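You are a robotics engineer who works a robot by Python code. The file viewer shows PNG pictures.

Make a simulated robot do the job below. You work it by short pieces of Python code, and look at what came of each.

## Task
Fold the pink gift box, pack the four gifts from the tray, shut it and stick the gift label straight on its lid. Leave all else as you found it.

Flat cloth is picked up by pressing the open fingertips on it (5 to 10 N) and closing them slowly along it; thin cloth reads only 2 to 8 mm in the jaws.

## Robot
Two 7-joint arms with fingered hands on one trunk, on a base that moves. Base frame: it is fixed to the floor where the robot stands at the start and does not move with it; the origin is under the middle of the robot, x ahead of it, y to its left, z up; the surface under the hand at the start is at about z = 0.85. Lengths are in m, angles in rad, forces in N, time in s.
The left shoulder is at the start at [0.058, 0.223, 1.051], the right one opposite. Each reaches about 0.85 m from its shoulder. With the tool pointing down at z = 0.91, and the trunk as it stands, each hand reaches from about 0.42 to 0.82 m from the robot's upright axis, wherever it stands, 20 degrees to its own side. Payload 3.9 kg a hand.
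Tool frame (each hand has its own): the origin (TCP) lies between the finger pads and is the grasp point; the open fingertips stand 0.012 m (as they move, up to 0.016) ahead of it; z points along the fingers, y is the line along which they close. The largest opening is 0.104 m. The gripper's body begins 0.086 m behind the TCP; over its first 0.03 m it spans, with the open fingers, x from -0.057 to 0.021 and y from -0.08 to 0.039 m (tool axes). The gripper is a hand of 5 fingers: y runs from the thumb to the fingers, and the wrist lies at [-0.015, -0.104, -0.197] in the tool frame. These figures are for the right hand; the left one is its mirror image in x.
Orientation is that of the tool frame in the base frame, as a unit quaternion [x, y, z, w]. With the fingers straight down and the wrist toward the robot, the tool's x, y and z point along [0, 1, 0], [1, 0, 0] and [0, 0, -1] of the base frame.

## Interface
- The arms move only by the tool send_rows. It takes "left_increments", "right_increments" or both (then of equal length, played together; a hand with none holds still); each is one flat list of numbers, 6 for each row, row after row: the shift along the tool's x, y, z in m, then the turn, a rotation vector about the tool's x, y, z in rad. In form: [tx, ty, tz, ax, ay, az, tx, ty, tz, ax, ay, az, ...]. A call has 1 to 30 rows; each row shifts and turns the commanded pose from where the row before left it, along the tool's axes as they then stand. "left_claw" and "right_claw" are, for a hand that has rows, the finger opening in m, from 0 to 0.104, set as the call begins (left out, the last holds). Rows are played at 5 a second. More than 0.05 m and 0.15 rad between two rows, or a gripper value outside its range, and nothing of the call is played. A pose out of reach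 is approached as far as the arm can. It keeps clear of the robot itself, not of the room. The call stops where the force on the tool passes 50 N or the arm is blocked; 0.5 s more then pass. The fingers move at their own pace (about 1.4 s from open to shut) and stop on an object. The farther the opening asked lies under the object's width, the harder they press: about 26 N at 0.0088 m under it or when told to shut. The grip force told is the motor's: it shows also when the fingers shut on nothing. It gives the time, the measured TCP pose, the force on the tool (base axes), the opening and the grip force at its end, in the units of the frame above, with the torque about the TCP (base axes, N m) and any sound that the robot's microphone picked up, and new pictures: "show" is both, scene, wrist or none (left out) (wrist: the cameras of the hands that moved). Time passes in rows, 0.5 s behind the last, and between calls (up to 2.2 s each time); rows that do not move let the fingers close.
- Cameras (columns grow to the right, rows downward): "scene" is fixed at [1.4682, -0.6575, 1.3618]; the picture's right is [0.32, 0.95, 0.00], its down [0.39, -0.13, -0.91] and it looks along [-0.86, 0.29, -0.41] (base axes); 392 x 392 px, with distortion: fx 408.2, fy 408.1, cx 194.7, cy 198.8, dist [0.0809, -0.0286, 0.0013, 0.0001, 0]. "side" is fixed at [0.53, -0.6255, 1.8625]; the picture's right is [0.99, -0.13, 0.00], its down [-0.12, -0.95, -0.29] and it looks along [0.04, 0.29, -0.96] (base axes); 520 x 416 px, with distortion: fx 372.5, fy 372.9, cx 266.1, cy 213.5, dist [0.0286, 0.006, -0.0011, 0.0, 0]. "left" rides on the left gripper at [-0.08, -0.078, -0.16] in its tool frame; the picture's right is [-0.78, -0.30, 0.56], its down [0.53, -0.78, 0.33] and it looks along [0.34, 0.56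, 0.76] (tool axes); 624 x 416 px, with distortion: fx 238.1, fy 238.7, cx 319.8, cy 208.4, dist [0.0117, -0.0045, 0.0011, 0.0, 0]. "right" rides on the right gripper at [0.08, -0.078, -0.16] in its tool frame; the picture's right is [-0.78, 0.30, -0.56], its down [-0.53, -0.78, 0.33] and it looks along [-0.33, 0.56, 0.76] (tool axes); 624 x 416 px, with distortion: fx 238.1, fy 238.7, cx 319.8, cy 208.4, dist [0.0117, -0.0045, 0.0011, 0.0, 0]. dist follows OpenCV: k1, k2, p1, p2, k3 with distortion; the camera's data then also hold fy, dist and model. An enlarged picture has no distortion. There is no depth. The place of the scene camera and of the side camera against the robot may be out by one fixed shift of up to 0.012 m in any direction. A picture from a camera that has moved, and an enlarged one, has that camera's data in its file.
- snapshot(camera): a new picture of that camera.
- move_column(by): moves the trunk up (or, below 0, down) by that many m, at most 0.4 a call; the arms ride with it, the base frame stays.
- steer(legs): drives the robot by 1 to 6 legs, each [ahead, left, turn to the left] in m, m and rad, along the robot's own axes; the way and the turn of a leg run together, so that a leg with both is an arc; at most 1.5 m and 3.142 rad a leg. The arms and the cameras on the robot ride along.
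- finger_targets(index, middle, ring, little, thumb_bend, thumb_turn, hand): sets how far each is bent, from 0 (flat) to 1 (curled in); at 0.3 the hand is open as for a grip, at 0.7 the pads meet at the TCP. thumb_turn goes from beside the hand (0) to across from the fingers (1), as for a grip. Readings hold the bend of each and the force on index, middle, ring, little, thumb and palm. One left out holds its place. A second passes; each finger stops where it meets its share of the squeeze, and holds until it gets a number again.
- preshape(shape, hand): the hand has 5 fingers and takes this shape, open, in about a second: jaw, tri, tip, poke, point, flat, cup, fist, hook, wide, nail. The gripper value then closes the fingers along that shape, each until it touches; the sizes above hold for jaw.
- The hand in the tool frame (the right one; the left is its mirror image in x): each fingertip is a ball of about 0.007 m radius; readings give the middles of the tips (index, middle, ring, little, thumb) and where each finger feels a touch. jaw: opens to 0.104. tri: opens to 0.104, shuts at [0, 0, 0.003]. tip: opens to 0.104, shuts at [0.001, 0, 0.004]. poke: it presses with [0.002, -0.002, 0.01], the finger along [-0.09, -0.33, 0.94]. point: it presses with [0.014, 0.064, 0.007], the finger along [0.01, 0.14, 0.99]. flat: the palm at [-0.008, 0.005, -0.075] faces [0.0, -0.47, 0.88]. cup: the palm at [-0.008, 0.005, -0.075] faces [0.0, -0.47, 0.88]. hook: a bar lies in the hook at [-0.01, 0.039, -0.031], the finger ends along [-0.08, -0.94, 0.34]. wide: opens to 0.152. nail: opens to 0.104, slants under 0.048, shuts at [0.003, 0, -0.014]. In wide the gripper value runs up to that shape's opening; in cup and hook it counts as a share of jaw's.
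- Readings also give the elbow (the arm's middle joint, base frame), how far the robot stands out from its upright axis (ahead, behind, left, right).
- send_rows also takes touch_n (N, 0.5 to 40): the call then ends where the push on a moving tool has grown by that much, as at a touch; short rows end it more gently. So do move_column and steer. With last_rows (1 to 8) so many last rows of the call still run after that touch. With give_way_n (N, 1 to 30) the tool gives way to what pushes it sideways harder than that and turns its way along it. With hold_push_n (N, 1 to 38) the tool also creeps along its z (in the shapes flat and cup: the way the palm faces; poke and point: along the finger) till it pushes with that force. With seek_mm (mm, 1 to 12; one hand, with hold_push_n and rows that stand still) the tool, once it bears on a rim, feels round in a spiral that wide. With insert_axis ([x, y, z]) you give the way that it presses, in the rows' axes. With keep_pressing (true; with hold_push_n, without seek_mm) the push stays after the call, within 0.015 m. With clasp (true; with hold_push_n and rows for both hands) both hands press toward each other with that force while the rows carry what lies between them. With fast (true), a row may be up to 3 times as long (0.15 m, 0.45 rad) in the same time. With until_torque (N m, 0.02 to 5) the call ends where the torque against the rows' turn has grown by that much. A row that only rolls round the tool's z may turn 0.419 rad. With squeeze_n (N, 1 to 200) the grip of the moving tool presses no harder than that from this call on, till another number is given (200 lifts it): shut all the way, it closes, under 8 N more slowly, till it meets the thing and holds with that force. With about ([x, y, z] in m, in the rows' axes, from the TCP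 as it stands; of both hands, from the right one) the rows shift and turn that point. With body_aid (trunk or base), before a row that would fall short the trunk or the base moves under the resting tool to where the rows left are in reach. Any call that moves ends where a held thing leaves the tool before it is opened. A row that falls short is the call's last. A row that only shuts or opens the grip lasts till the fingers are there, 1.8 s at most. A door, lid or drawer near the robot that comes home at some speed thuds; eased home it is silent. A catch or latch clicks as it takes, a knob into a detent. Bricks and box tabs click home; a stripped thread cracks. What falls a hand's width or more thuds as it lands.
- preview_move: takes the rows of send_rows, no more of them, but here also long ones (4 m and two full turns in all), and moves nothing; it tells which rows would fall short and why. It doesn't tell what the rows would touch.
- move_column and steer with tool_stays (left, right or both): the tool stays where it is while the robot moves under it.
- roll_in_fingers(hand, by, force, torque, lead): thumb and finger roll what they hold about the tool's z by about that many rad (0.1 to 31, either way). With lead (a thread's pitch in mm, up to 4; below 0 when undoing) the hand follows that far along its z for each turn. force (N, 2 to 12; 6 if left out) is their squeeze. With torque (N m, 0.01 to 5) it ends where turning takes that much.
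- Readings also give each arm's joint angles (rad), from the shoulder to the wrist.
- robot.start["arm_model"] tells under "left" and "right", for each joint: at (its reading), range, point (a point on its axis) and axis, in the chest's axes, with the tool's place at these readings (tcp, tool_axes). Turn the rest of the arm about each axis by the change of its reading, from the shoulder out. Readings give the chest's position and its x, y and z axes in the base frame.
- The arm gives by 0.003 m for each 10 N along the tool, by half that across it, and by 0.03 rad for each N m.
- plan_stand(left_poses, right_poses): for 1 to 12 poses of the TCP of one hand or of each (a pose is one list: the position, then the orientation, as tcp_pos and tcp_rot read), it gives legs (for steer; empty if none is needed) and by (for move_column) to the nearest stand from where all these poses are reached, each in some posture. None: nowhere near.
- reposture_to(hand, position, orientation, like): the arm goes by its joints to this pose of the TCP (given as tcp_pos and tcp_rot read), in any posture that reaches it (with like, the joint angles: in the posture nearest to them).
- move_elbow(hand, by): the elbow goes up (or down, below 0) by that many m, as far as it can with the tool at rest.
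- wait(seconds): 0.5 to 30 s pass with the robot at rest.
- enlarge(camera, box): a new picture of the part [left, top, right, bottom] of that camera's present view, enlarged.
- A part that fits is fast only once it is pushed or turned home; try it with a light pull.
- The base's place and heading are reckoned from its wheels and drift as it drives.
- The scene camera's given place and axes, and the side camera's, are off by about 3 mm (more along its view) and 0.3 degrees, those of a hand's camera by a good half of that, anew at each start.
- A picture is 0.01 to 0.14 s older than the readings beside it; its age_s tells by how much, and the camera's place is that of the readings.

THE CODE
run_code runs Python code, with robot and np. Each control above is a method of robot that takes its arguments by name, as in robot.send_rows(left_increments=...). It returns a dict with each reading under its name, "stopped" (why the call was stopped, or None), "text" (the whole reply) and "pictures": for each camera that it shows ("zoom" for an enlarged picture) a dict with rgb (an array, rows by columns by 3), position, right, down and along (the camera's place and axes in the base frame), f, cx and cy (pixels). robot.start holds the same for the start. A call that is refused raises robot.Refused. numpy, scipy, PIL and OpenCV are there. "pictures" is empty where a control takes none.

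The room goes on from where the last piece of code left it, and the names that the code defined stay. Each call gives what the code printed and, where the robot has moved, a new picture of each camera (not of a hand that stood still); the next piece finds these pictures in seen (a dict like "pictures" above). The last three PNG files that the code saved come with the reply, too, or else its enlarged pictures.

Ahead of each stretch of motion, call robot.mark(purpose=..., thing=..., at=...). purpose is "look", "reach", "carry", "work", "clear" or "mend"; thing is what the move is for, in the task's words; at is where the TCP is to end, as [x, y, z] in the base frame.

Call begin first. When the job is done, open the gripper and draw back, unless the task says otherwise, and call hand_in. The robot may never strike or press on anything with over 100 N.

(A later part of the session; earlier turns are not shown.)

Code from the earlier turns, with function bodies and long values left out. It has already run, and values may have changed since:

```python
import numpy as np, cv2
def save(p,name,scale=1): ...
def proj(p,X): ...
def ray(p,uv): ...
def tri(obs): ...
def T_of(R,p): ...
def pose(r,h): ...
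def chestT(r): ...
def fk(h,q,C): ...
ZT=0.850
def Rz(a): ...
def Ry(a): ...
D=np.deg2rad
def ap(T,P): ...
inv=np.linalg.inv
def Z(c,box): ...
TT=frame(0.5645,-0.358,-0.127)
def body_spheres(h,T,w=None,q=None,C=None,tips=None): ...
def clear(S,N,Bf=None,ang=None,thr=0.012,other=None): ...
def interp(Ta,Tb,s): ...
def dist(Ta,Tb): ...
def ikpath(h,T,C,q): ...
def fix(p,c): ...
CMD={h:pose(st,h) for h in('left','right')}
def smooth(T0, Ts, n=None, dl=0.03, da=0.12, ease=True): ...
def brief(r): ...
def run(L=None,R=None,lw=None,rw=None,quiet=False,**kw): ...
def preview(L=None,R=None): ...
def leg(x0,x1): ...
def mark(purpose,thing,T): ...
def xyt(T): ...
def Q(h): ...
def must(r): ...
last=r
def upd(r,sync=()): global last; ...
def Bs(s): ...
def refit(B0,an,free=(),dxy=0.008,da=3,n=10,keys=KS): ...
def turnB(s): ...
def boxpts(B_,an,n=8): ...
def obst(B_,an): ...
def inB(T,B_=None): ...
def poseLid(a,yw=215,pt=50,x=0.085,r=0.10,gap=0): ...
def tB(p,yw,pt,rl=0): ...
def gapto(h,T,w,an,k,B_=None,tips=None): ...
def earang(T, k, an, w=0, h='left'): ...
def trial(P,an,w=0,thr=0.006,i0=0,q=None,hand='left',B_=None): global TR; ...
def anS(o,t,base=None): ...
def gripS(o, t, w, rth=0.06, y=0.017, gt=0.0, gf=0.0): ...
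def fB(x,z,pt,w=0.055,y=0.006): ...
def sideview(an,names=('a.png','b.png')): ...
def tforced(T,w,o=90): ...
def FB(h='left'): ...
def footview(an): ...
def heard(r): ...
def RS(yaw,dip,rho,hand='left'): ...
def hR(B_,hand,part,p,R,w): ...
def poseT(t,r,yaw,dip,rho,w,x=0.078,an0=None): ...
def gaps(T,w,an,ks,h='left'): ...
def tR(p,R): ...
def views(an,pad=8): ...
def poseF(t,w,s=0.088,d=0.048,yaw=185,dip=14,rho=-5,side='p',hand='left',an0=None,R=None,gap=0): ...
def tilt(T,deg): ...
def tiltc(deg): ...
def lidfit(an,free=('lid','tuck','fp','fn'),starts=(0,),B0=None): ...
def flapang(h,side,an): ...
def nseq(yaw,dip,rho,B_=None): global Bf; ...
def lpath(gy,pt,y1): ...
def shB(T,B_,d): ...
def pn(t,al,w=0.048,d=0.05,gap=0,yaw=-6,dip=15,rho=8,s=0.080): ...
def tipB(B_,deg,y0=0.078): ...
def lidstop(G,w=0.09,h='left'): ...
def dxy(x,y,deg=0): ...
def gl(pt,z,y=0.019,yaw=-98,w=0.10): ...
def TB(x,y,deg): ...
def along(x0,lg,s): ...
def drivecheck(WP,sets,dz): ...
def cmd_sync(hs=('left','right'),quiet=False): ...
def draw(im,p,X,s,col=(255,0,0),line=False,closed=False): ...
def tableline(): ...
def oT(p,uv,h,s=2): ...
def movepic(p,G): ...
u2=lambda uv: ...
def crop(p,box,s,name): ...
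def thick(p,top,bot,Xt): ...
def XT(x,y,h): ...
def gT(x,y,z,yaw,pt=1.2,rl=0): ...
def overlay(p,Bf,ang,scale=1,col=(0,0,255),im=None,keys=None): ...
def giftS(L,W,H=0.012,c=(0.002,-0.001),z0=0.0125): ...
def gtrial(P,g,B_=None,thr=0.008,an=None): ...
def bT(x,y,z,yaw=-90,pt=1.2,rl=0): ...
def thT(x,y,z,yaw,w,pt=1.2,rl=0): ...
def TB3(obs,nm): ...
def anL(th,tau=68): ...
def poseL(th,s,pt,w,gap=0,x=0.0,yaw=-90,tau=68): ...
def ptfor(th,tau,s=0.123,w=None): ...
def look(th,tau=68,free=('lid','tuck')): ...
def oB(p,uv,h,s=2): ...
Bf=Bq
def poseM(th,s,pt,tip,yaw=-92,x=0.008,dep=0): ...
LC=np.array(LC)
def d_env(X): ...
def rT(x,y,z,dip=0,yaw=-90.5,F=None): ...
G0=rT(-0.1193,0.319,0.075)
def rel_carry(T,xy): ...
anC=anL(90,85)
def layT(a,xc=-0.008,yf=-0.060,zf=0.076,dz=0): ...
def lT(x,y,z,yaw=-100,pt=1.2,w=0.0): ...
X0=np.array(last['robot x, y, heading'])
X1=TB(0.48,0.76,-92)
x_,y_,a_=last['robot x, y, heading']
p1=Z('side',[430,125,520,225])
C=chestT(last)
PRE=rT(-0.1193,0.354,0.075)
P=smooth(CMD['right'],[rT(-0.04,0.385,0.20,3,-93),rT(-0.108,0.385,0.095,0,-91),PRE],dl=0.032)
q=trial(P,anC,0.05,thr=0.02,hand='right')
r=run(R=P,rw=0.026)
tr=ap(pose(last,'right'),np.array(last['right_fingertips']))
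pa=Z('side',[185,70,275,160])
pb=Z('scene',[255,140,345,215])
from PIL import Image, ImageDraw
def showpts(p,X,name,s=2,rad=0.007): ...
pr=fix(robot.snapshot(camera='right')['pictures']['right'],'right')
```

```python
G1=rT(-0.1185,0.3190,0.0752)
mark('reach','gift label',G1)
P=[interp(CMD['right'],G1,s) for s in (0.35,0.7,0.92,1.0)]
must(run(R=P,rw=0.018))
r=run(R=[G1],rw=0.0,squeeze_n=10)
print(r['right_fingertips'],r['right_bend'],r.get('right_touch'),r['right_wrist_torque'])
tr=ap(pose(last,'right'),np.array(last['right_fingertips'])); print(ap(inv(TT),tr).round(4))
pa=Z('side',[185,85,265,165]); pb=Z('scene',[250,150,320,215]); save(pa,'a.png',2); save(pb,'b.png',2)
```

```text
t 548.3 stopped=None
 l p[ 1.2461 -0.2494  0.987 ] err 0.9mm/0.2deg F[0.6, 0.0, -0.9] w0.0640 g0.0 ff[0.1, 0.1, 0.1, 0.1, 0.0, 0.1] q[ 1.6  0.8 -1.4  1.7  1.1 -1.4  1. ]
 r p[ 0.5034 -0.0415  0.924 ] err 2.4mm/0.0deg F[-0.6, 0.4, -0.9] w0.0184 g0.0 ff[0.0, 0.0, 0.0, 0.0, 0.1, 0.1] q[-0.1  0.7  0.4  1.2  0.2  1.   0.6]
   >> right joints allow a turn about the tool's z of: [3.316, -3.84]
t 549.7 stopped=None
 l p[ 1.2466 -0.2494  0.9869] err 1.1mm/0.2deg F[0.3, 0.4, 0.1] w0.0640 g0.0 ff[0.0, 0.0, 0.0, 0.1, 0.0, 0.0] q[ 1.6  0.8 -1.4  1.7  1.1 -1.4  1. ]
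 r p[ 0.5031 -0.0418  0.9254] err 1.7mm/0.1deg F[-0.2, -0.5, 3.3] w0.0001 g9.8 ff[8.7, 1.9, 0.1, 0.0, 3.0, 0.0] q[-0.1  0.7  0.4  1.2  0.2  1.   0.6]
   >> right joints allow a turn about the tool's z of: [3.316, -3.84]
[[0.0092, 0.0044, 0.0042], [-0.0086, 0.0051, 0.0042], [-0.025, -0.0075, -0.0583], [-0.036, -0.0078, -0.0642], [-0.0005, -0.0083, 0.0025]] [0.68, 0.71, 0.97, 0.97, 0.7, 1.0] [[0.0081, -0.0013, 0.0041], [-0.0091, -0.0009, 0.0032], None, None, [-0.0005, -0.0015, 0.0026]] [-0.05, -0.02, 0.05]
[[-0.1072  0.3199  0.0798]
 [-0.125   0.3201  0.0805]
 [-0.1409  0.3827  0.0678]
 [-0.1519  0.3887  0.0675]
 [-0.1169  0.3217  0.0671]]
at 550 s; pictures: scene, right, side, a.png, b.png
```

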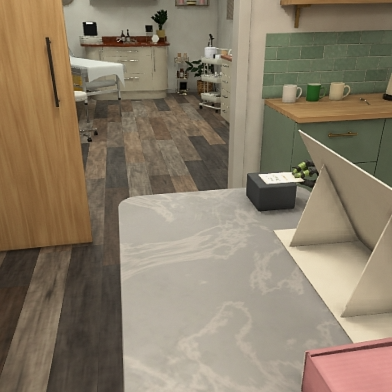

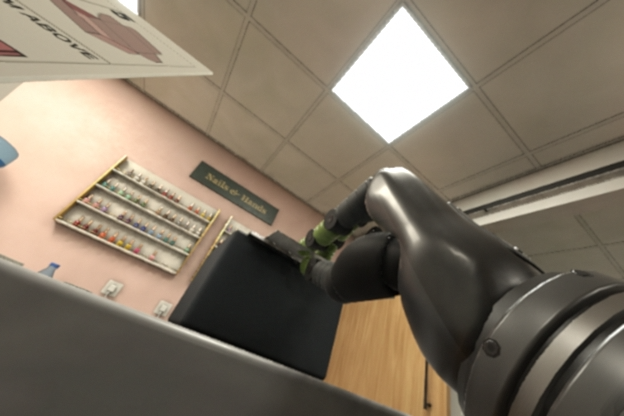

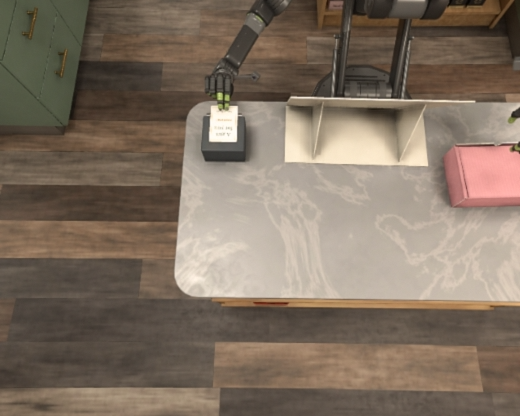

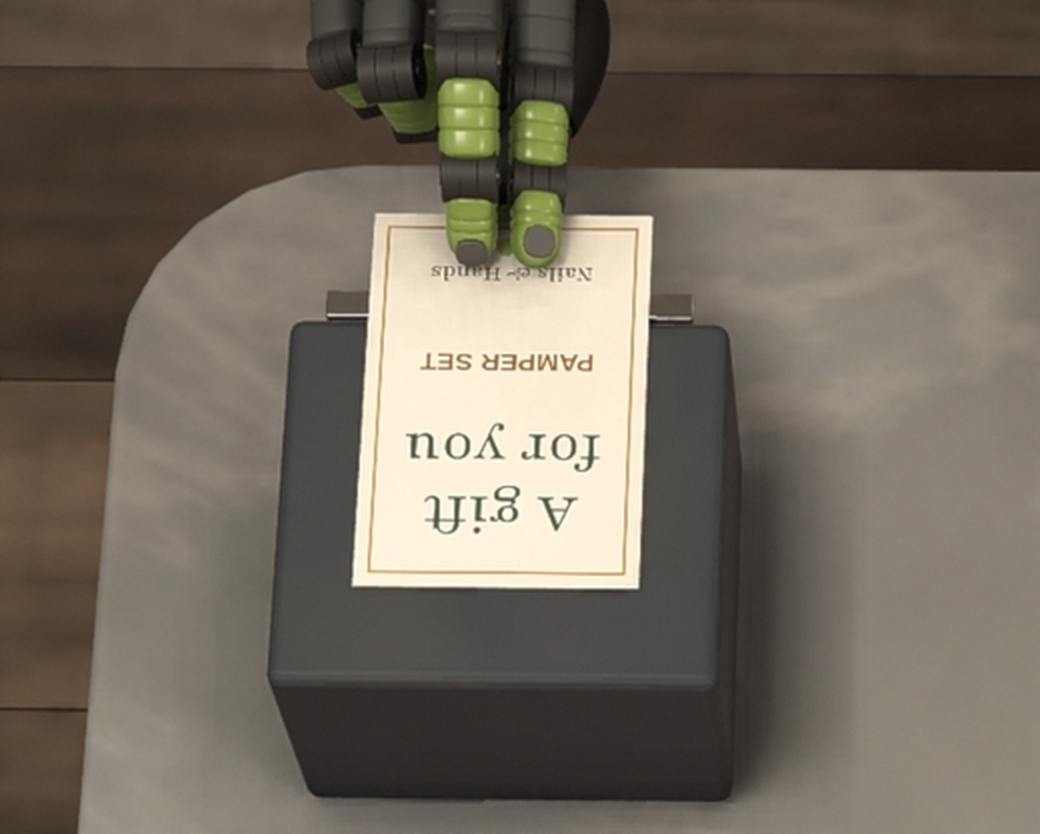

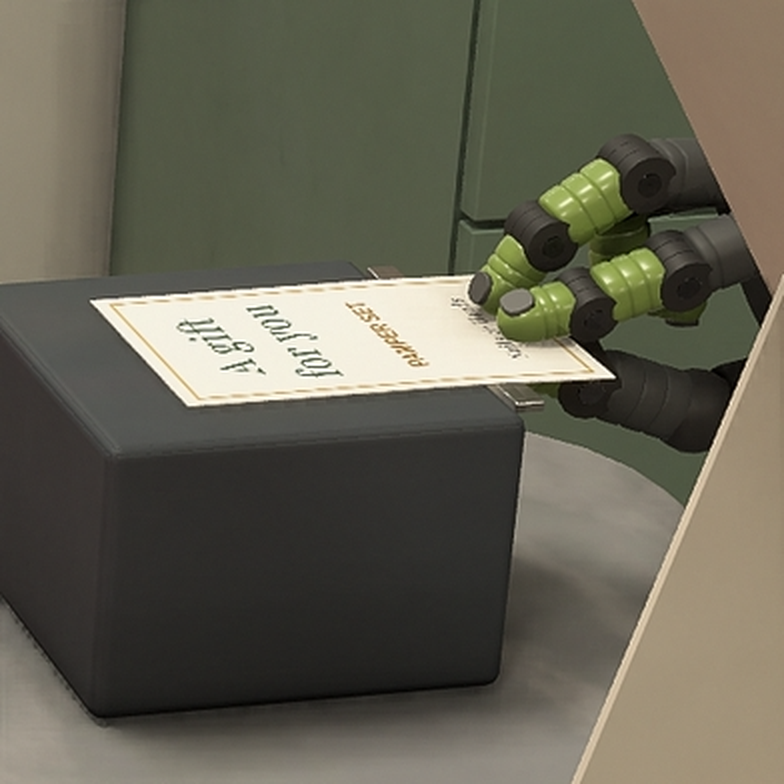

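```python
T0=CMD['right'].copy(); T1=shB(T0,TT,[0,0.022,0.006])
mark('carry','gift label',layT(24))
r=run(R=[interp(T0,T1,s) for s in (0.15,0.35,0.55,0.78,1.0)],touch_n=8)
print(r['right_fingertips'],r['right_bend'],r.get('right_touch'),r['right_wrist_torque'])
pa=Z('side',[185,85,265,165]); pb=Z('scene',[250,150,320,215]); save(pa,'a.png',2); save(pb,'b.png',2)
```

```text
t 550.8 stopped=stopped in row 3 (right hand): the force on the tool changed by as much as was asked; the commanded pose now lies on the row's line, as far along as the tool got
 l p[ 1.2461 -0.2489  0.9874] err 0.3mm/0.2deg F[-0.1, -0.4, -0.1] w0.0640 g0.1 ff[0.1, 0.0, 0.0, 0.0, 0.0, 0.0] q[ 1.6  0.8 -1.4  1.7  1.1 -1.4  1. ]
 r p[ 0.5032 -0.0384  0.927 ] err 17.4mm/0.1deg F[-0.9, 0.6, 1.6] w0.0001 g9.7 ff[7.6, 3.3, 0.0, 0.0, 8.8, 0.0] q[-0.1  0.7  0.4  1.2  0.2  1.   0.6]
   >> right joints allow a turn about the tool's z of: [3.316, -3.84]
   >> stopped in row 3 (right hand): the force on the tool changed by as much as was asked; the commanded pose now lies on the row's line, as far along as the tool got
[[0.0078, 0.0016, 0.0038], [-0.0086, 0.0051, 0.0042], [-0.0252, -0.006, -0.0646], [-0.0367, -0.0062, -0.0694], [0.0002, -0.0072, 0.0033]] [0.69, 0.71, 1.0, 1.0, 0.7, 1.0] [[0.0077, -0.0016, 0.0041], [-0.0094, 0.0003, 0.0043], None, None, [0.0003, -0.0024, 0.0018]] [-0.01, -0.01, 0.01]
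at 551 s; pictures: scene, right, side, a.png, b.png
```

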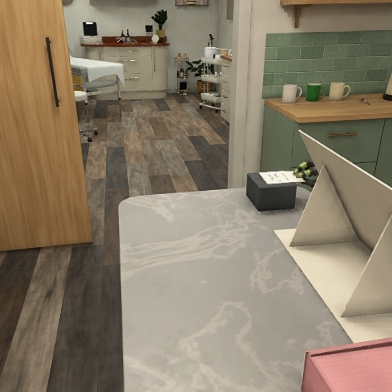

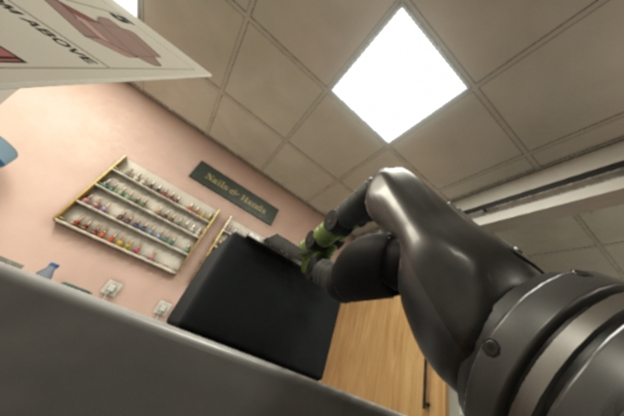

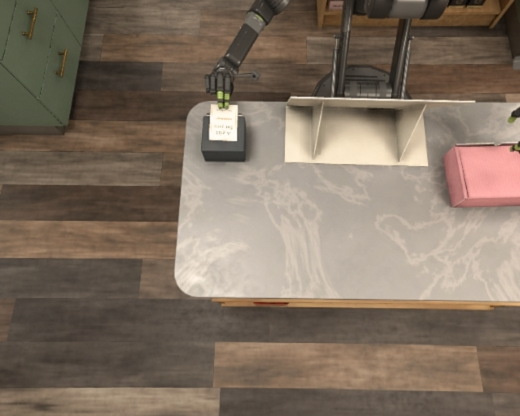

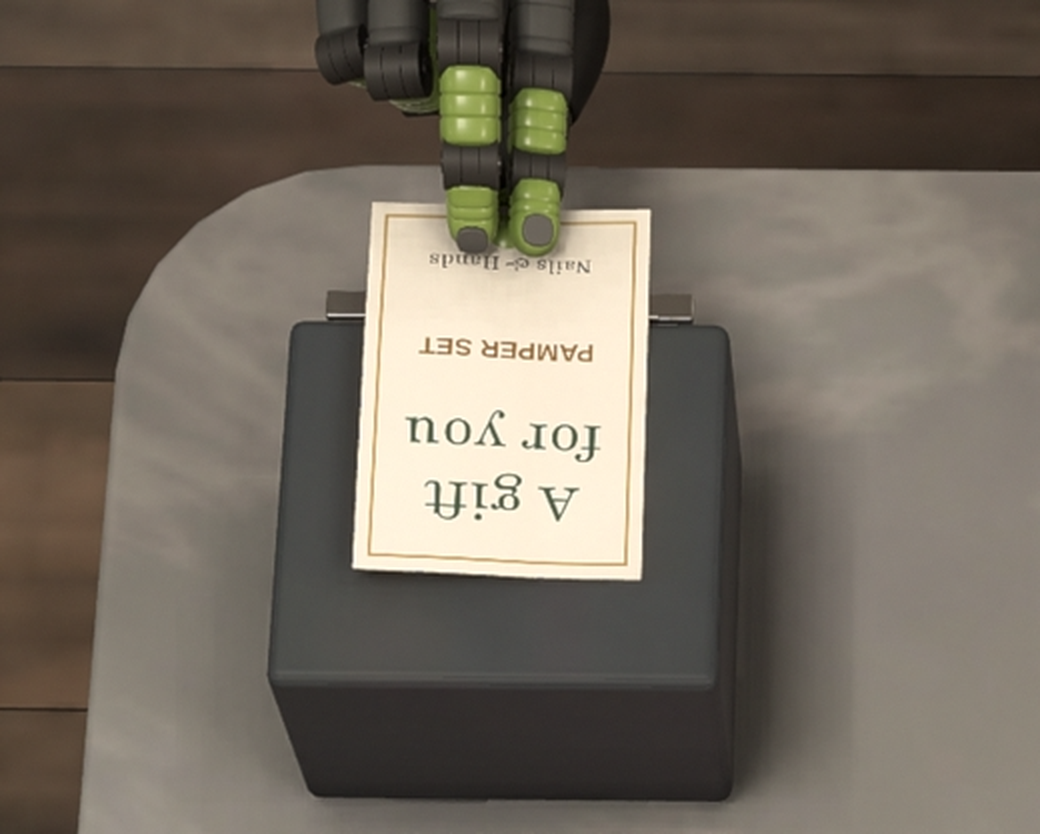

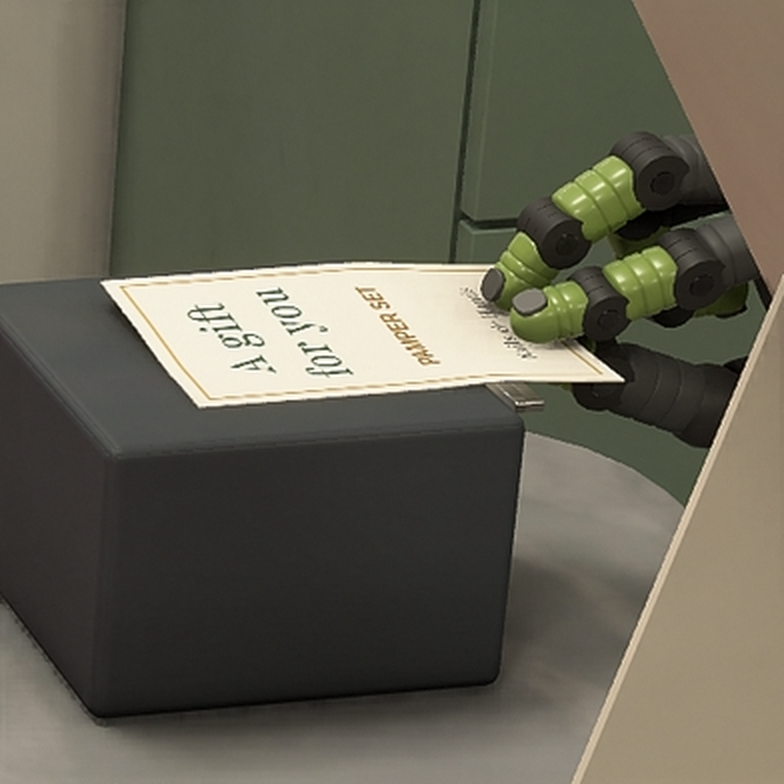

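```python
cmd_sync()
P=smooth(CMD['right'],[rT(-0.1185,0.335,0.10),rT(-0.10,0.35,0.19,3)],dl=0.022)
print(len(P))
r=run(R=P)
print(r['right_fingertips'],r['right_bend'],r.get('right_touch'),r['right_wrist_torque'])
pa=Z('side',[175,45,275,135]); pb=Z('scene',[250,110,330,185]); save(pa,'a.png',2); save(pb,'b.png',2)
pr=Z('right',[170,150,400,340]); save(pr,'c.png',2)
```

```text
left cmd-meas [ 0.3  0.1 -0.2] 0.22 deg
right cmd-meas [-0.3 -1.1 -0.9] 0.15 deg
8
t 553.7 stopped=None
 l p[ 1.2462 -0.2491  0.9872] err 0.3mm/0.2deg F[1.3, -0.2, 0.6] w0.0640 g0.0 ff[0.0, 0.0, 0.0, 0.0, 0.0, 0.0] q[ 1.6  0.8 -1.4  1.7  1.1 -1.4  1. ]
 r p[ 0.5248 -0.0151  1.0383] err 1.9mm/0.1deg F[0.0, -0.9, -0.4] w0.0001 g9.7 ff[4.7, 3.3, 0.0, 0.0, 9.0, 0.0] q[-0.4  0.8  0.7  1.7  0.3  0.6  0.7]
   >> right joints allow a turn about the tool's z of: [2.618, -4.189]
[[0.0078, 0.0016, 0.0038], [-0.0083, 0.0047, 0.0031], [-0.0264, -0.005, -0.0662], [-0.0366, -0.005, -0.0709], [-0.0012, -0.0072, 0.0026]] [0.7, 0.71, 1.0, 1.0, 0.7, 1.0] [[0.0074, -0.0035, 0.0034], [-0.0107, 0.0001, 0.0028], None, None, [0.0, -0.0016, 0.0028]] [-0.03, 0.03, -0.02]
at 554 s; pictures: scene, right, side, a.png, b.png, c.png
```

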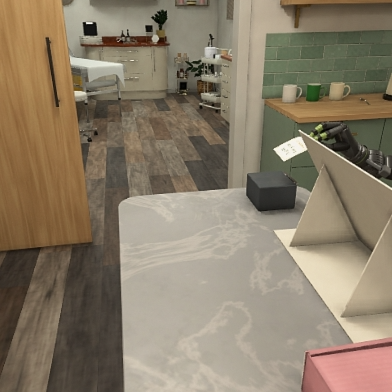

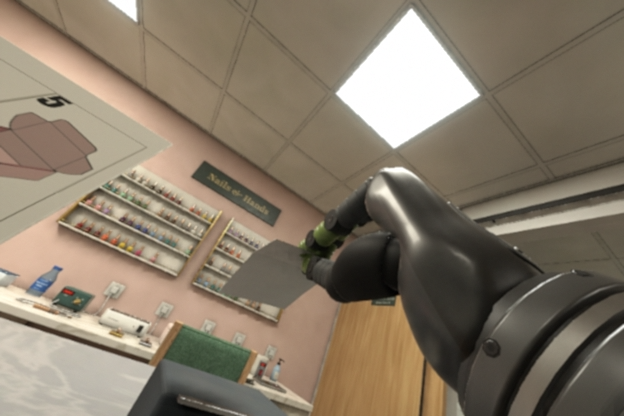

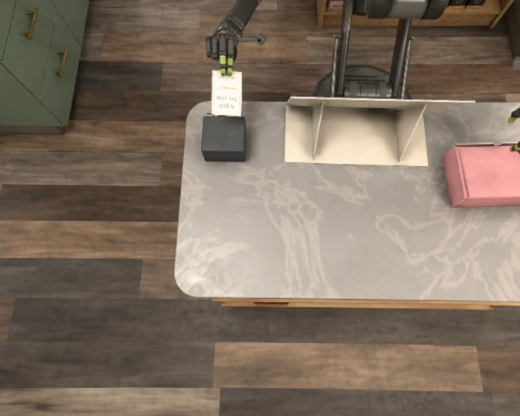

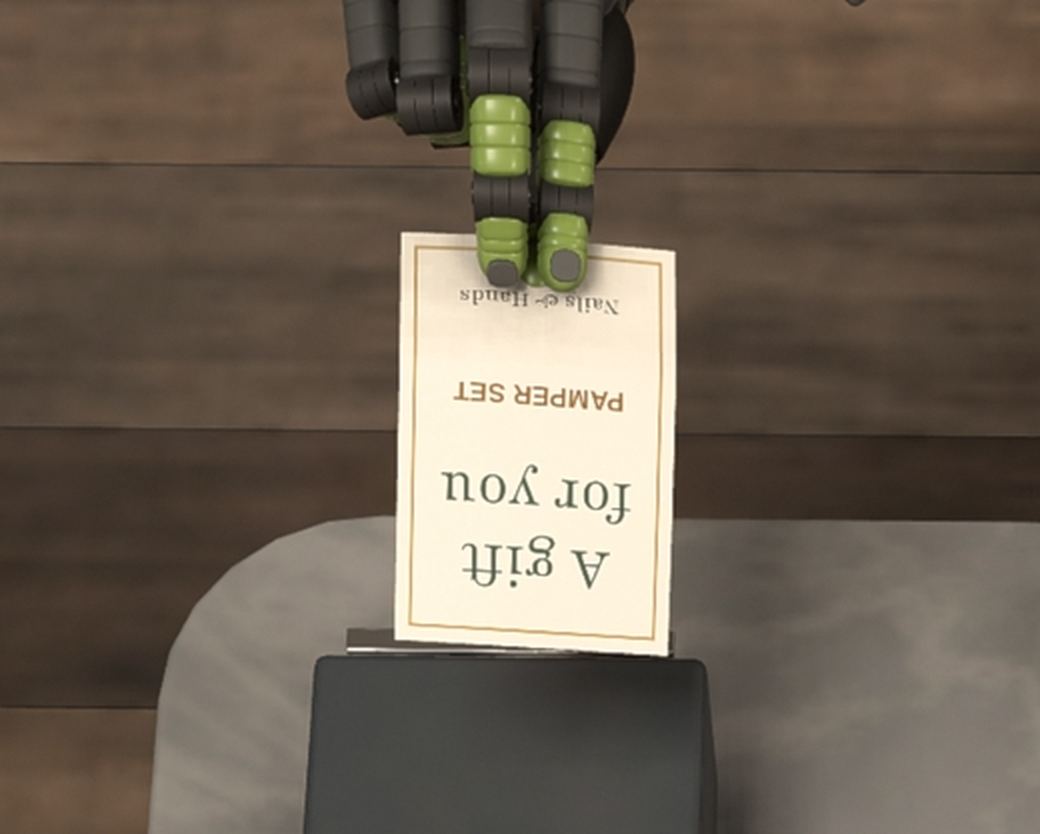

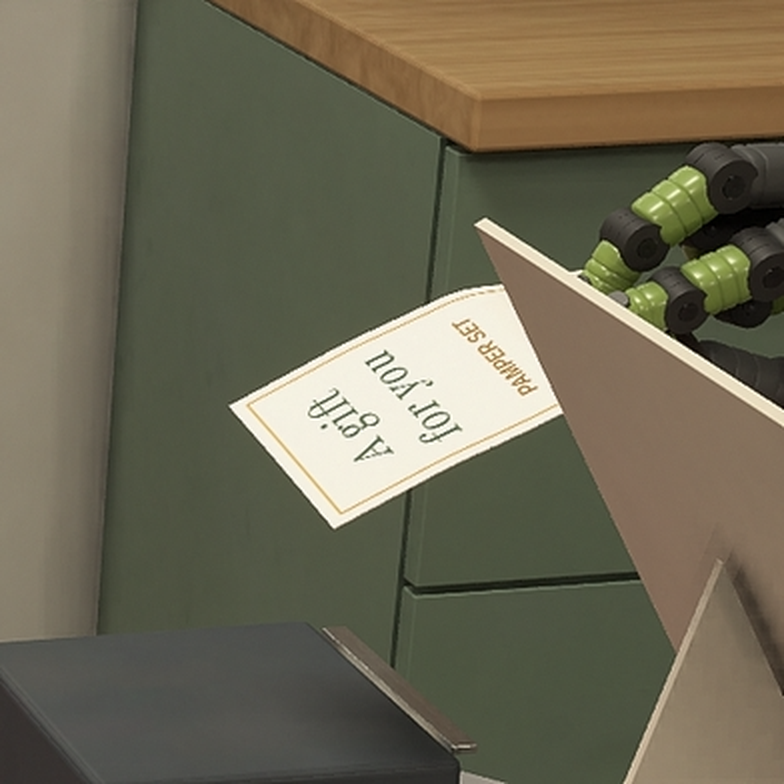

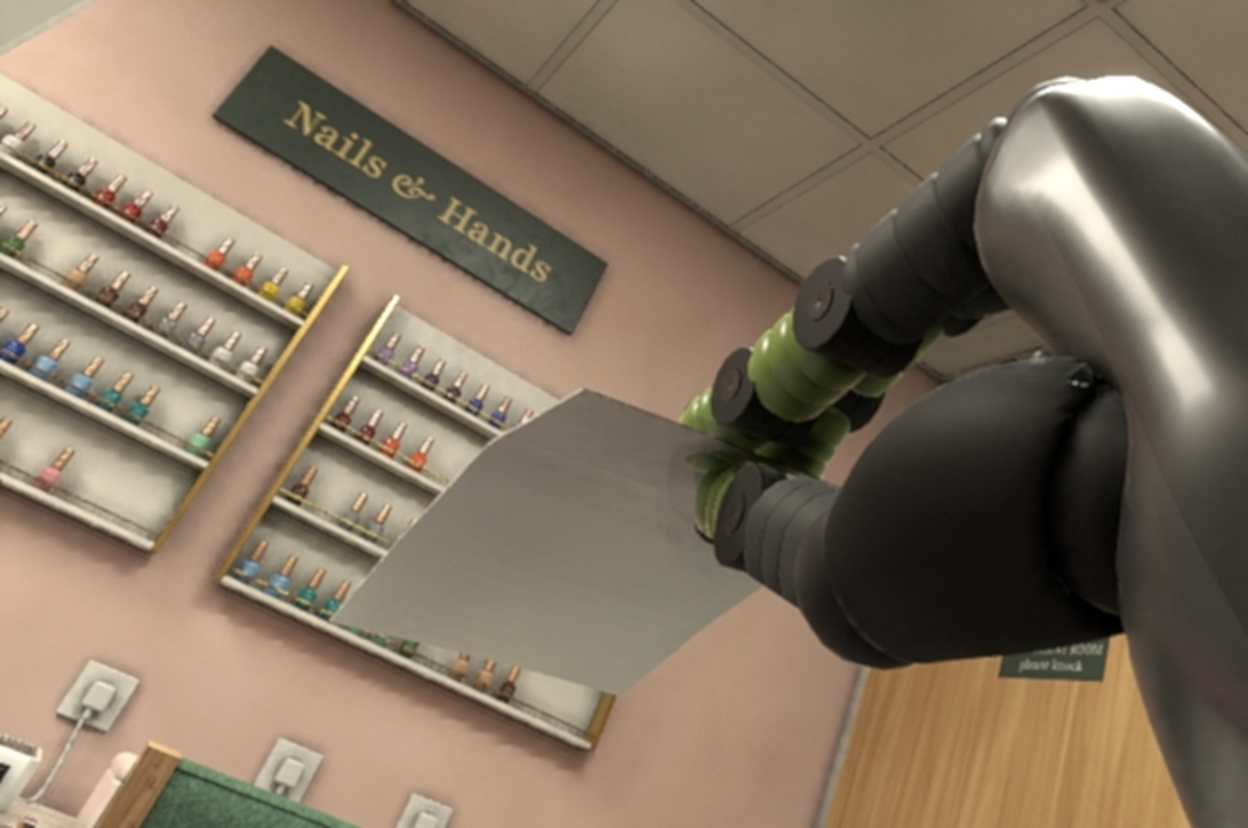

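```python
HA,HB,HC=pa,pb,pr
Tm=pose(last,'right')
def rep(nm,obs):
    X,res=tri([(p,u2(uv)) for p,uv in obs]); print(nm,'T',ap(inv(TT),X).round(4),'tool',ap(inv(Tm),X).round(4),res); return X
fa=rep('far -x (side+scene)',[(HA,(394,639)),(HB,(229,406))])
fb=rep('far +x (side+scene)',[(HA,(670,656)),(HB,(336,528))])
rep('far -x (side+right)',[(HA,(394,639)),(HC,(619,692))])
rep('far +x (side+right)',[(HA,(670,656)),(HC,(331,622))])
rep('far -x (scene+right)',[(HB,(229,406)),(HC,(619,692))])
rep('far +x (scene+right)',[(HB,(336,528)),(HC,(331,622))])
rep('near +x (side+right)',[(HA,(676,251)),(HC,(584,389))])
print(np.linalg.norm(fa-fb))
showpts(HA,ap(Tm,np.array(last['right_fingertips'])),'a.png'); showpts(HB,ap(Tm,np.array(last['right_fingertips'])),'b.png')
```

```text
far -x (side+scene) T [-0.1414  0.2514  0.1579] tool [-0.0426 -0.0251  0.1037] [0.0001 0.0001]
far +x (side+scene) T [-0.065   0.254   0.1457] tool [ 0.0338 -0.0373  0.1011] [0.0005 0.0005]
far -x (side+right) T [-0.1394  0.2499  0.1575] tool [-0.0406 -0.0254  0.1052] [0.0024 0.0024]
far +x (side+right) T [-0.0641  0.2546  0.1432] tool [ 0.0347 -0.0398  0.1007] [0.0012 0.0012]
far -x (scene+right) T [-0.1375  0.2497  0.1578] tool [-0.0387 -0.0251  0.1054] [0.0014 0.0014]
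far +x (scene+right) T [-0.0635  0.2538  0.1446] tool [ 0.0353 -0.0383  0.1014] [0.0017 0.0017]
near +x (side+right) T [-0.0621  0.3615  0.18  ] tool [ 0.0359 -0.0087 -0.0081] [0.0015 0.0015]
0.07745002303652558
at 554 s; pictures: a.png, b.png
```

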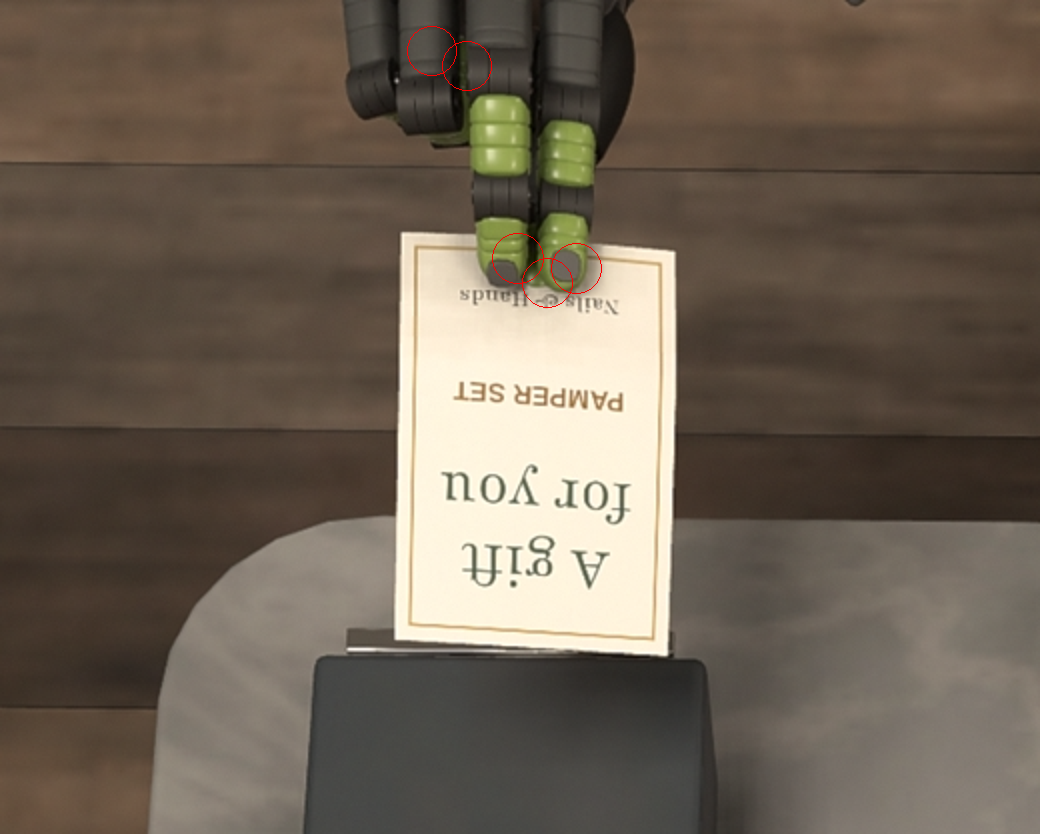

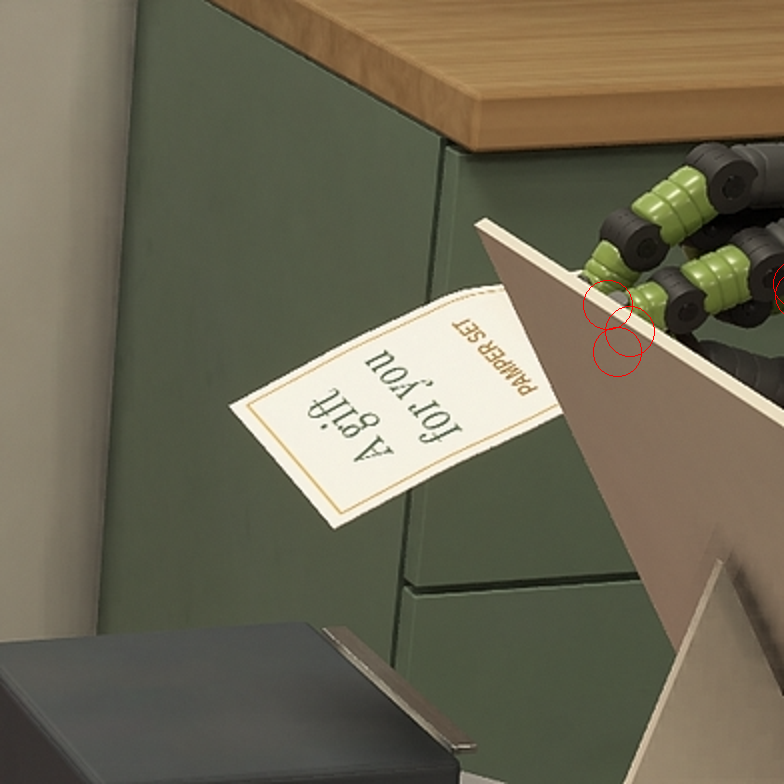

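```python
ex=np.array([0.0757,-0.0128,-0.0033]); ex/=np.linalg.norm(ex)
def labframe(ex,o=(0,-0.0015,0.003)):
    ex=ex/np.linalg.norm(ex); ez=np.array([0,0,1.])-ex*ex[2]; ez/=np.linalg.norm(ez); return T_of(np.c_[ex,np.cross(ez,ex),ez],o)
LF=labframe(ex)
def onplane(p,uv,F,xv):
    v=ray(p,uv)[0]; o=ap(inv(F),p['position']); d=F[:3,:3].T@v; return o+d*(xv-o[0])/d[0]
# outline of +x edge in the right camera
for uv in [(584,389),(540,413),(497,437),(480,453),(465,469),(430,508),(380,566),(331,622)]:
    print(uv,onplane(HC,u2(uv),Tm@LF,0.0385).round(4))
for uv in [(229,406),(300,370),(380,328),(440,297),(470,287),(503,283)]:
    print('scene',uv,onplane(HB,u2(uv),Tm@LF,-0.0415).round(4))
im=Image.fromarray(HC['rgb']); im.crop((150,170,330,340)).resize((1080,1020),Image.BICUBIC).save('a.png')
```

```text
(584, 389) [ 0.0385 -0.0015 -0.0092]
(540, 413) [ 0.0385 -0.0022  0.0069]
(497, 437) [ 0.0385 -0.003   0.025 ]
(480, 453) [ 0.0385 -0.0049  0.0317]
(465, 469) [ 0.0385 -0.0071  0.0375]
(430, 508) [ 0.0385 -0.0128  0.0514]
(380, 566) [ 0.0385 -0.0223  0.0725]
(331, 622) [ 0.0385 -0.0325  0.0958]
scene (229, 406) [-0.0415 -0.0298  0.0993]
scene (300, 370) [-0.0415 -0.021   0.0778]
scene (380, 328) [-0.0415 -0.0106  0.0537]
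scene (440, 297) [-0.0415 -0.0031  0.0357]
scene (470, 287) [-0.0415 -0.0011  0.0265]
scene (503, 283) [-0.0415 -0.0012  0.016 ]
at 554 s; pictures: a.png
```

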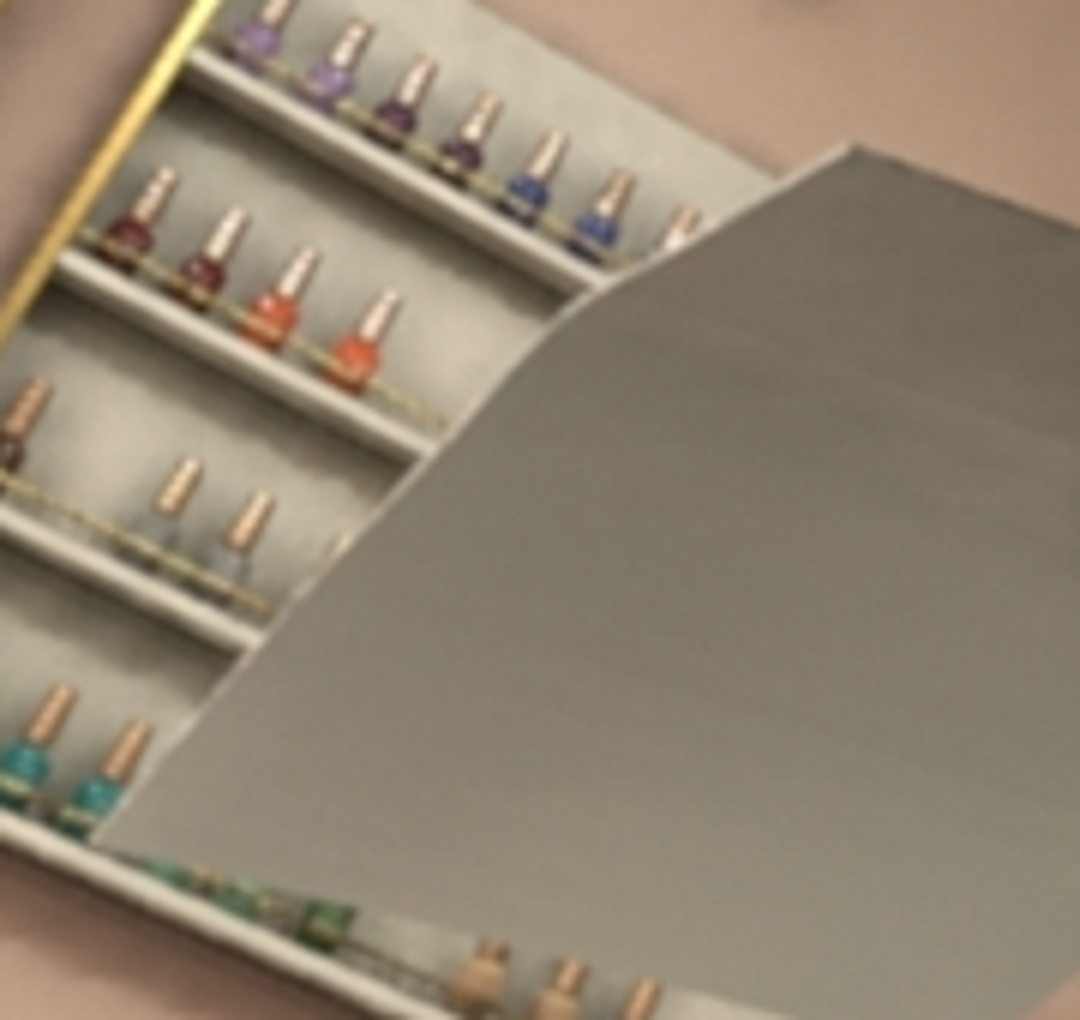

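```python
def poseLab(F,p,dip,yaw=0,roll=0):
    s,c=np.sin(D(dip)),np.cos(D(dip)); R=Rz(D(yaw))@Ry(D(roll))@np.array([[1,0,0],[0,-s,-c],[0,c,-s]])
    return F@T_of(R,p)@inv(LF)
RT=np.array(last['right_fingertips'])
def labsph(T,bend=22):
    pts=[[x,0,z] for x in(-0.038,0,0.038) for z in(-0.01,0.028)]+[[x,-l*np.sin(D(bend)),0.028+l*np.cos(D(bend))] for x in(-0.038,0,0.038) for l in(0.025,0.05,0.077)]
    return np.c_[ap(T@LF,np.array(pts)),np.full(len(pts),0.001)],['label']*len(pts)
def chk(PL_,PR_,lw=0.06,C=None,thr=0.02,bend=22,lab=True):
    C=chestT(last) if C is None else C; ql,qr=Q('left'),Q('right')
    for i,(a,b) in enumerate(zip(PL_,PR_)):
        ql,e1,_=ikpath('left',a,C,ql); qr,e2,_=ikpath('right',b,C,qr)
        sl=body_spheres('left',a,lw,ql,C); sr=body_spheres('right',b,0.001,qr,C,tips=RT)
        cl,cr=clear(*sl,Bf,anC,thr,sr),clear(*sr,Bf,anC,thr); cb_=clear(*labsph(b,bend),Bf,anC,thr,sl) if lab else []
        if cl or cr or cb_ or e1>0.002 or e2>0.002: print(i,'L',cl,'R',cr,'lab',cb_,'err %.0f %.0f'%(e1*1000,e2*1000))
    print('ql',ql.round(2),'qr',qr.round(2),'elbows',ap(inv(TT),fk('left',ql,C)[1][3]).round(2),ap(inv(TT),fk('right',qr,C)[1][3]).round(2))
XC=-0.008; YF=-0.0595; ZL=0.0765
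HOV=poseLab(Bf,[XC,YF+0.085,ZL+0.058+0.022],20); FIN=poseLab(Bf,[XC,YF+0.0988,ZL+0.0195],38)
PR_=smooth(CMD['right'],[poseLab(TT,[0.02,0.335,0.335],3),poseLab(TT,[0.25,0.31,0.37],4),poseLab(TT,[0.50,0.275,0.35],10),poseLab(TT,[0.615,0.20,0.235],18),HOV],dl=0.04)
print(len(PR_))
LW=lT(0.075,-0.035,0.145,-132,-4,0.06); LP=lT(XC,-0.028,ZL+0.008,-132,-4,0.06)
PL_=smooth(CMD['left'],[LW],n=14); PL_+= [LW]*(len(PR_)-len(PL_))
chk(PL_,PR_)
print('--- final'); chk([LW,LP],[HOV,FIN],thr=0.03,lab=False)
preview(L=PL_,R=PR_); preview(L=[LW,LP],R=[HOV,FIN])
```

```text
29
10 L [] R [] lab [] err 0 12
11 L [] R [] lab [] err 0 17
12 L [] R [] lab [] err 0 16
13 L [] R [] lab [] err 0 11
27 L [] R [] lab ['label-other:indexTip 37'] err 0 0
28 L [] R [] lab ['label-lid 17', 'label-other:indexTip 35'] err 0 0
ql [ 1.6   0.73 -1.2   1.08  1.57 -1.31 -0.36] qr [ 0.96 -0.32 -1.2   1.13 -1.11 -1.3   1.63] elbows [0.9  0.47 0.27] [0.37 0.5  0.09]
--- final
1 L ['littleTip-B 24', 'middleTip-lid -0', 'thumb-other:index 23'] R ['thumb-F 23', 'thumbTip-lid 6', 'thumb-tuck 17'] lab [] err 0 0
ql [ 1.52  0.66 -1.29  1.22  1.49 -1.15 -0.15] qr [ 0.83 -0.36 -1.05  1.2  -0.95 -1.27  1.37] elbows [0.88 0.45 0.25] [0.38 0.52 0.07]
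right hand would fall short: row 11, 12, 13, 14, 15, 16, 17 (row 11: joint 4 at its end (1 is at the shoulder); short by 0.024 m and 0.0 rad; another posture of the arm reaches the last pose; with body_aid the robot looks for a place from which the rows are in reach)
every row is in reach
at 554 s; pictures: scene, side
```

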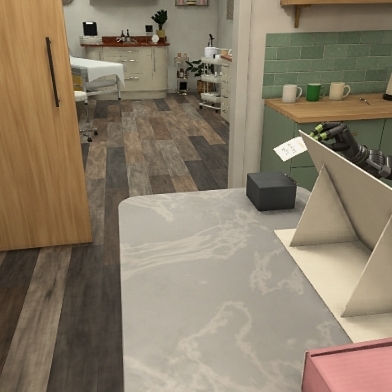

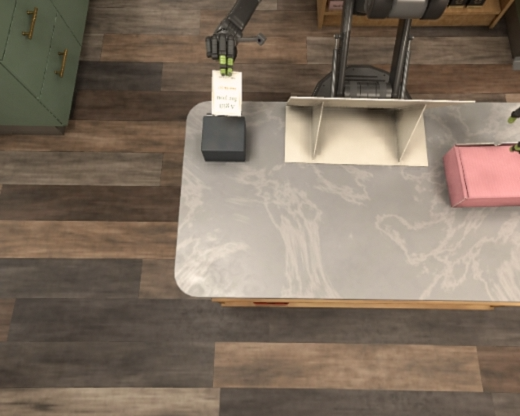

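```python
PR_=smooth(CMD['right'],[poseLab(TT,[-0.02,0.315,0.33],3),poseLab(TT,[0.12,0.262,0.385],4),poseLab(TT,[0.32,0.248,0.385],5),poseLab(TT,[0.53,0.25,0.35],10),poseLab(TT,[0.622,0.195,0.24],18),HOV],dl=0.041,n=29)
print(len(PR_),max(dist(a,b)[0] for a,b in zip([CMD['right']]+PR_,PR_)))
LW=lT(0.078,-0.035,0.145,-132,-4,0.06)
PL_=smooth(CMD['left'],[LW],n=12); PL_=[CMD['left']]*3+PL_; PL_+= [LW]*(len(PR_)-len(PL_))
chk(PL_,PR_)
r_=preview(L=PL_+[LP],R=PR_+[FIN])
# least gap to the sign on the way
C=chestT(last); q=Q('right'); g=[]
for T in PR_:
    q,_,_=ikpath('right',T,C,q); S,N=body_spheres('right',T,0.001,q,C,tips=RT); S2,N2=labsph(T); S=np.vstack([S,S2]); g.append((round((d_env(S[:,:3])['sign']-S[:,3]).min()*1000),round(q[3],2)))
print(g)
```

```text
29 0.04083184204203969
26 L [] R [] lab ['label-other:index 39'] err 0 0
27 L [] R [] lab ['label-other:index 37'] err 0 0
28 L [] R [] lab ['label-lid 17', 'label-other:indexTip 38'] err 0 0
ql [ 1.6   0.73 -1.2   1.08  1.58 -1.31 -0.37] qr [ 0.97 -0.31 -1.22  1.13 -1.09 -1.31  1.63] elbows [0.9  0.47 0.28] [0.37 0.49 0.1 ]
every row is in reach
[(108, np.float64(1.76)), (96, np.float64(1.85)), (83, np.float64(1.93)), (67, np.float64(2.0)), (51, np.float64(2.07)), (43, np.float64(2.12)), (50, np.float64(2.17)), (69, np.float64(2.21)), (84, np.float64(2.25)), (92, np.float64(2.28)), (95, np.float64(2.31)), (96, np.float64(2.33)), (96, np.float64(2.34)), (97, np.float64(2.33)), (97, np.float64(2.31)), (96, np.float64(2.27)), (91, np.float64(2.22)), (84, np.float64(2.16)), (76, np.float64(2.08)), (67, np.float64(2.0)), (66, np.float64(1.92)), (73, np.float64(1.83)), (85, np.float64(1.72)), (100, np.float64(1.6)), (95, np.float64(1.49)), (89, np.float64(1.4)), (82, np.float64(1.31)), (74, np.float64(1.22)), (66, np.float64(1.13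))]
at 554 s; pictures: scene, side
```

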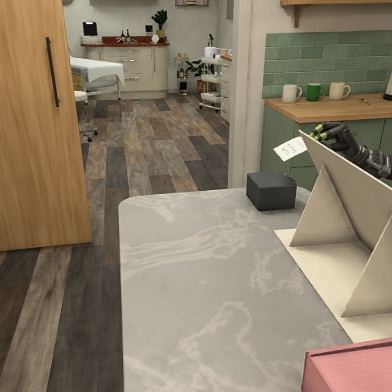

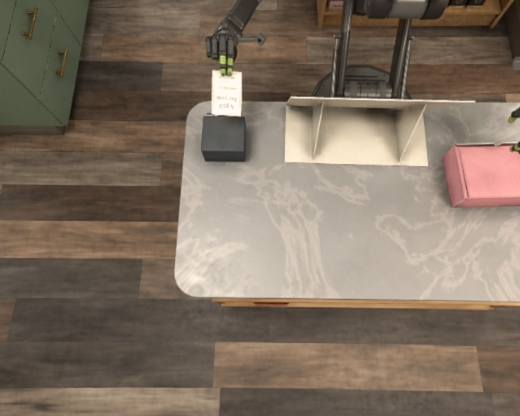

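```python
HOV=poseLab(Bf,[XC,YF+0.085,ZL+0.058+0.028],20)
PR_=smooth(CMD['right'],[poseLab(TT,[-0.025,0.315,0.335],3),poseLab(TT,[0.12,0.262,0.385],4),poseLab(TT,[0.32,0.248,0.385],5),poseLab(TT,[0.53,0.25,0.35],10),poseLab(TT,[0.622,0.195,0.24],18),HOV],dl=0.041,n=30)
PL_=smooth(CMD['left'],[LW],n=12); PL_=[CMD['left']]*4+PL_; PL_+= [LW]*(len(PR_)-len(PL_))
mark('carry','gift label',FIN)
r=run(L=PL_,R=PR_)
print(r['right_fingertips'],r.get('right_touch'),ap(inv(TT),r['right_elbow']).round(3))
pa=Z('side',[430,105,520,215]); save(pa,'a.png',2)
pl=fix(robot.snapshot(camera='left')['pictures']['left'],'left'); save(pl,'b.png',2)
pr=Z('right',[150,170,420,400]); save(pr,'c.png',2)
```

```text
t 561.0 stopped=None
 l p[ 1.3403 -0.3426  1.002 ] err 2.0mm/0.5deg F[0.3, -0.5, 0.6] w0.0640 g0.1 ff[0.1, 0.0, 0.0, 0.0, 0.0, 0.1] q[ 1.6  0.7 -1.2  1.1  1.6 -1.3 -0.3]
 r p[ 1.234  -0.2987  1.0149] err 2.2mm/0.3deg F[0.2, 0.5, -1.1] w0.0001 g9.8 ff[4.6, 3.6, 0.1, 0.0, 7.9, 0.0] q[ 1.3 -0.3 -1.6  1.2 -0.7 -1.5  1.8]
   >> left joints allow a turn about the tool's z of: [0.698, -2.443]
   >> right joints allow a turn about the tool's z of: [0.349, -2.094]
[[0.0085, 0.0032, 0.0042], [-0.0077, 0.0053, 0.0049], [-0.0264, -0.005, -0.0662], [-0.0366, -0.005, -0.0709], [0.0002, -0.0061, 0.0028]] [[0.0082, -0.0013, 0.004], [-0.0085, 0.0005, 0.0029], None, None, [0.0009, -0.0004, 0.0031]] [0.348 0.448 0.16 ]
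at 561 s; pictures: scene, right, left, side, a.png, b.png, c.png
```

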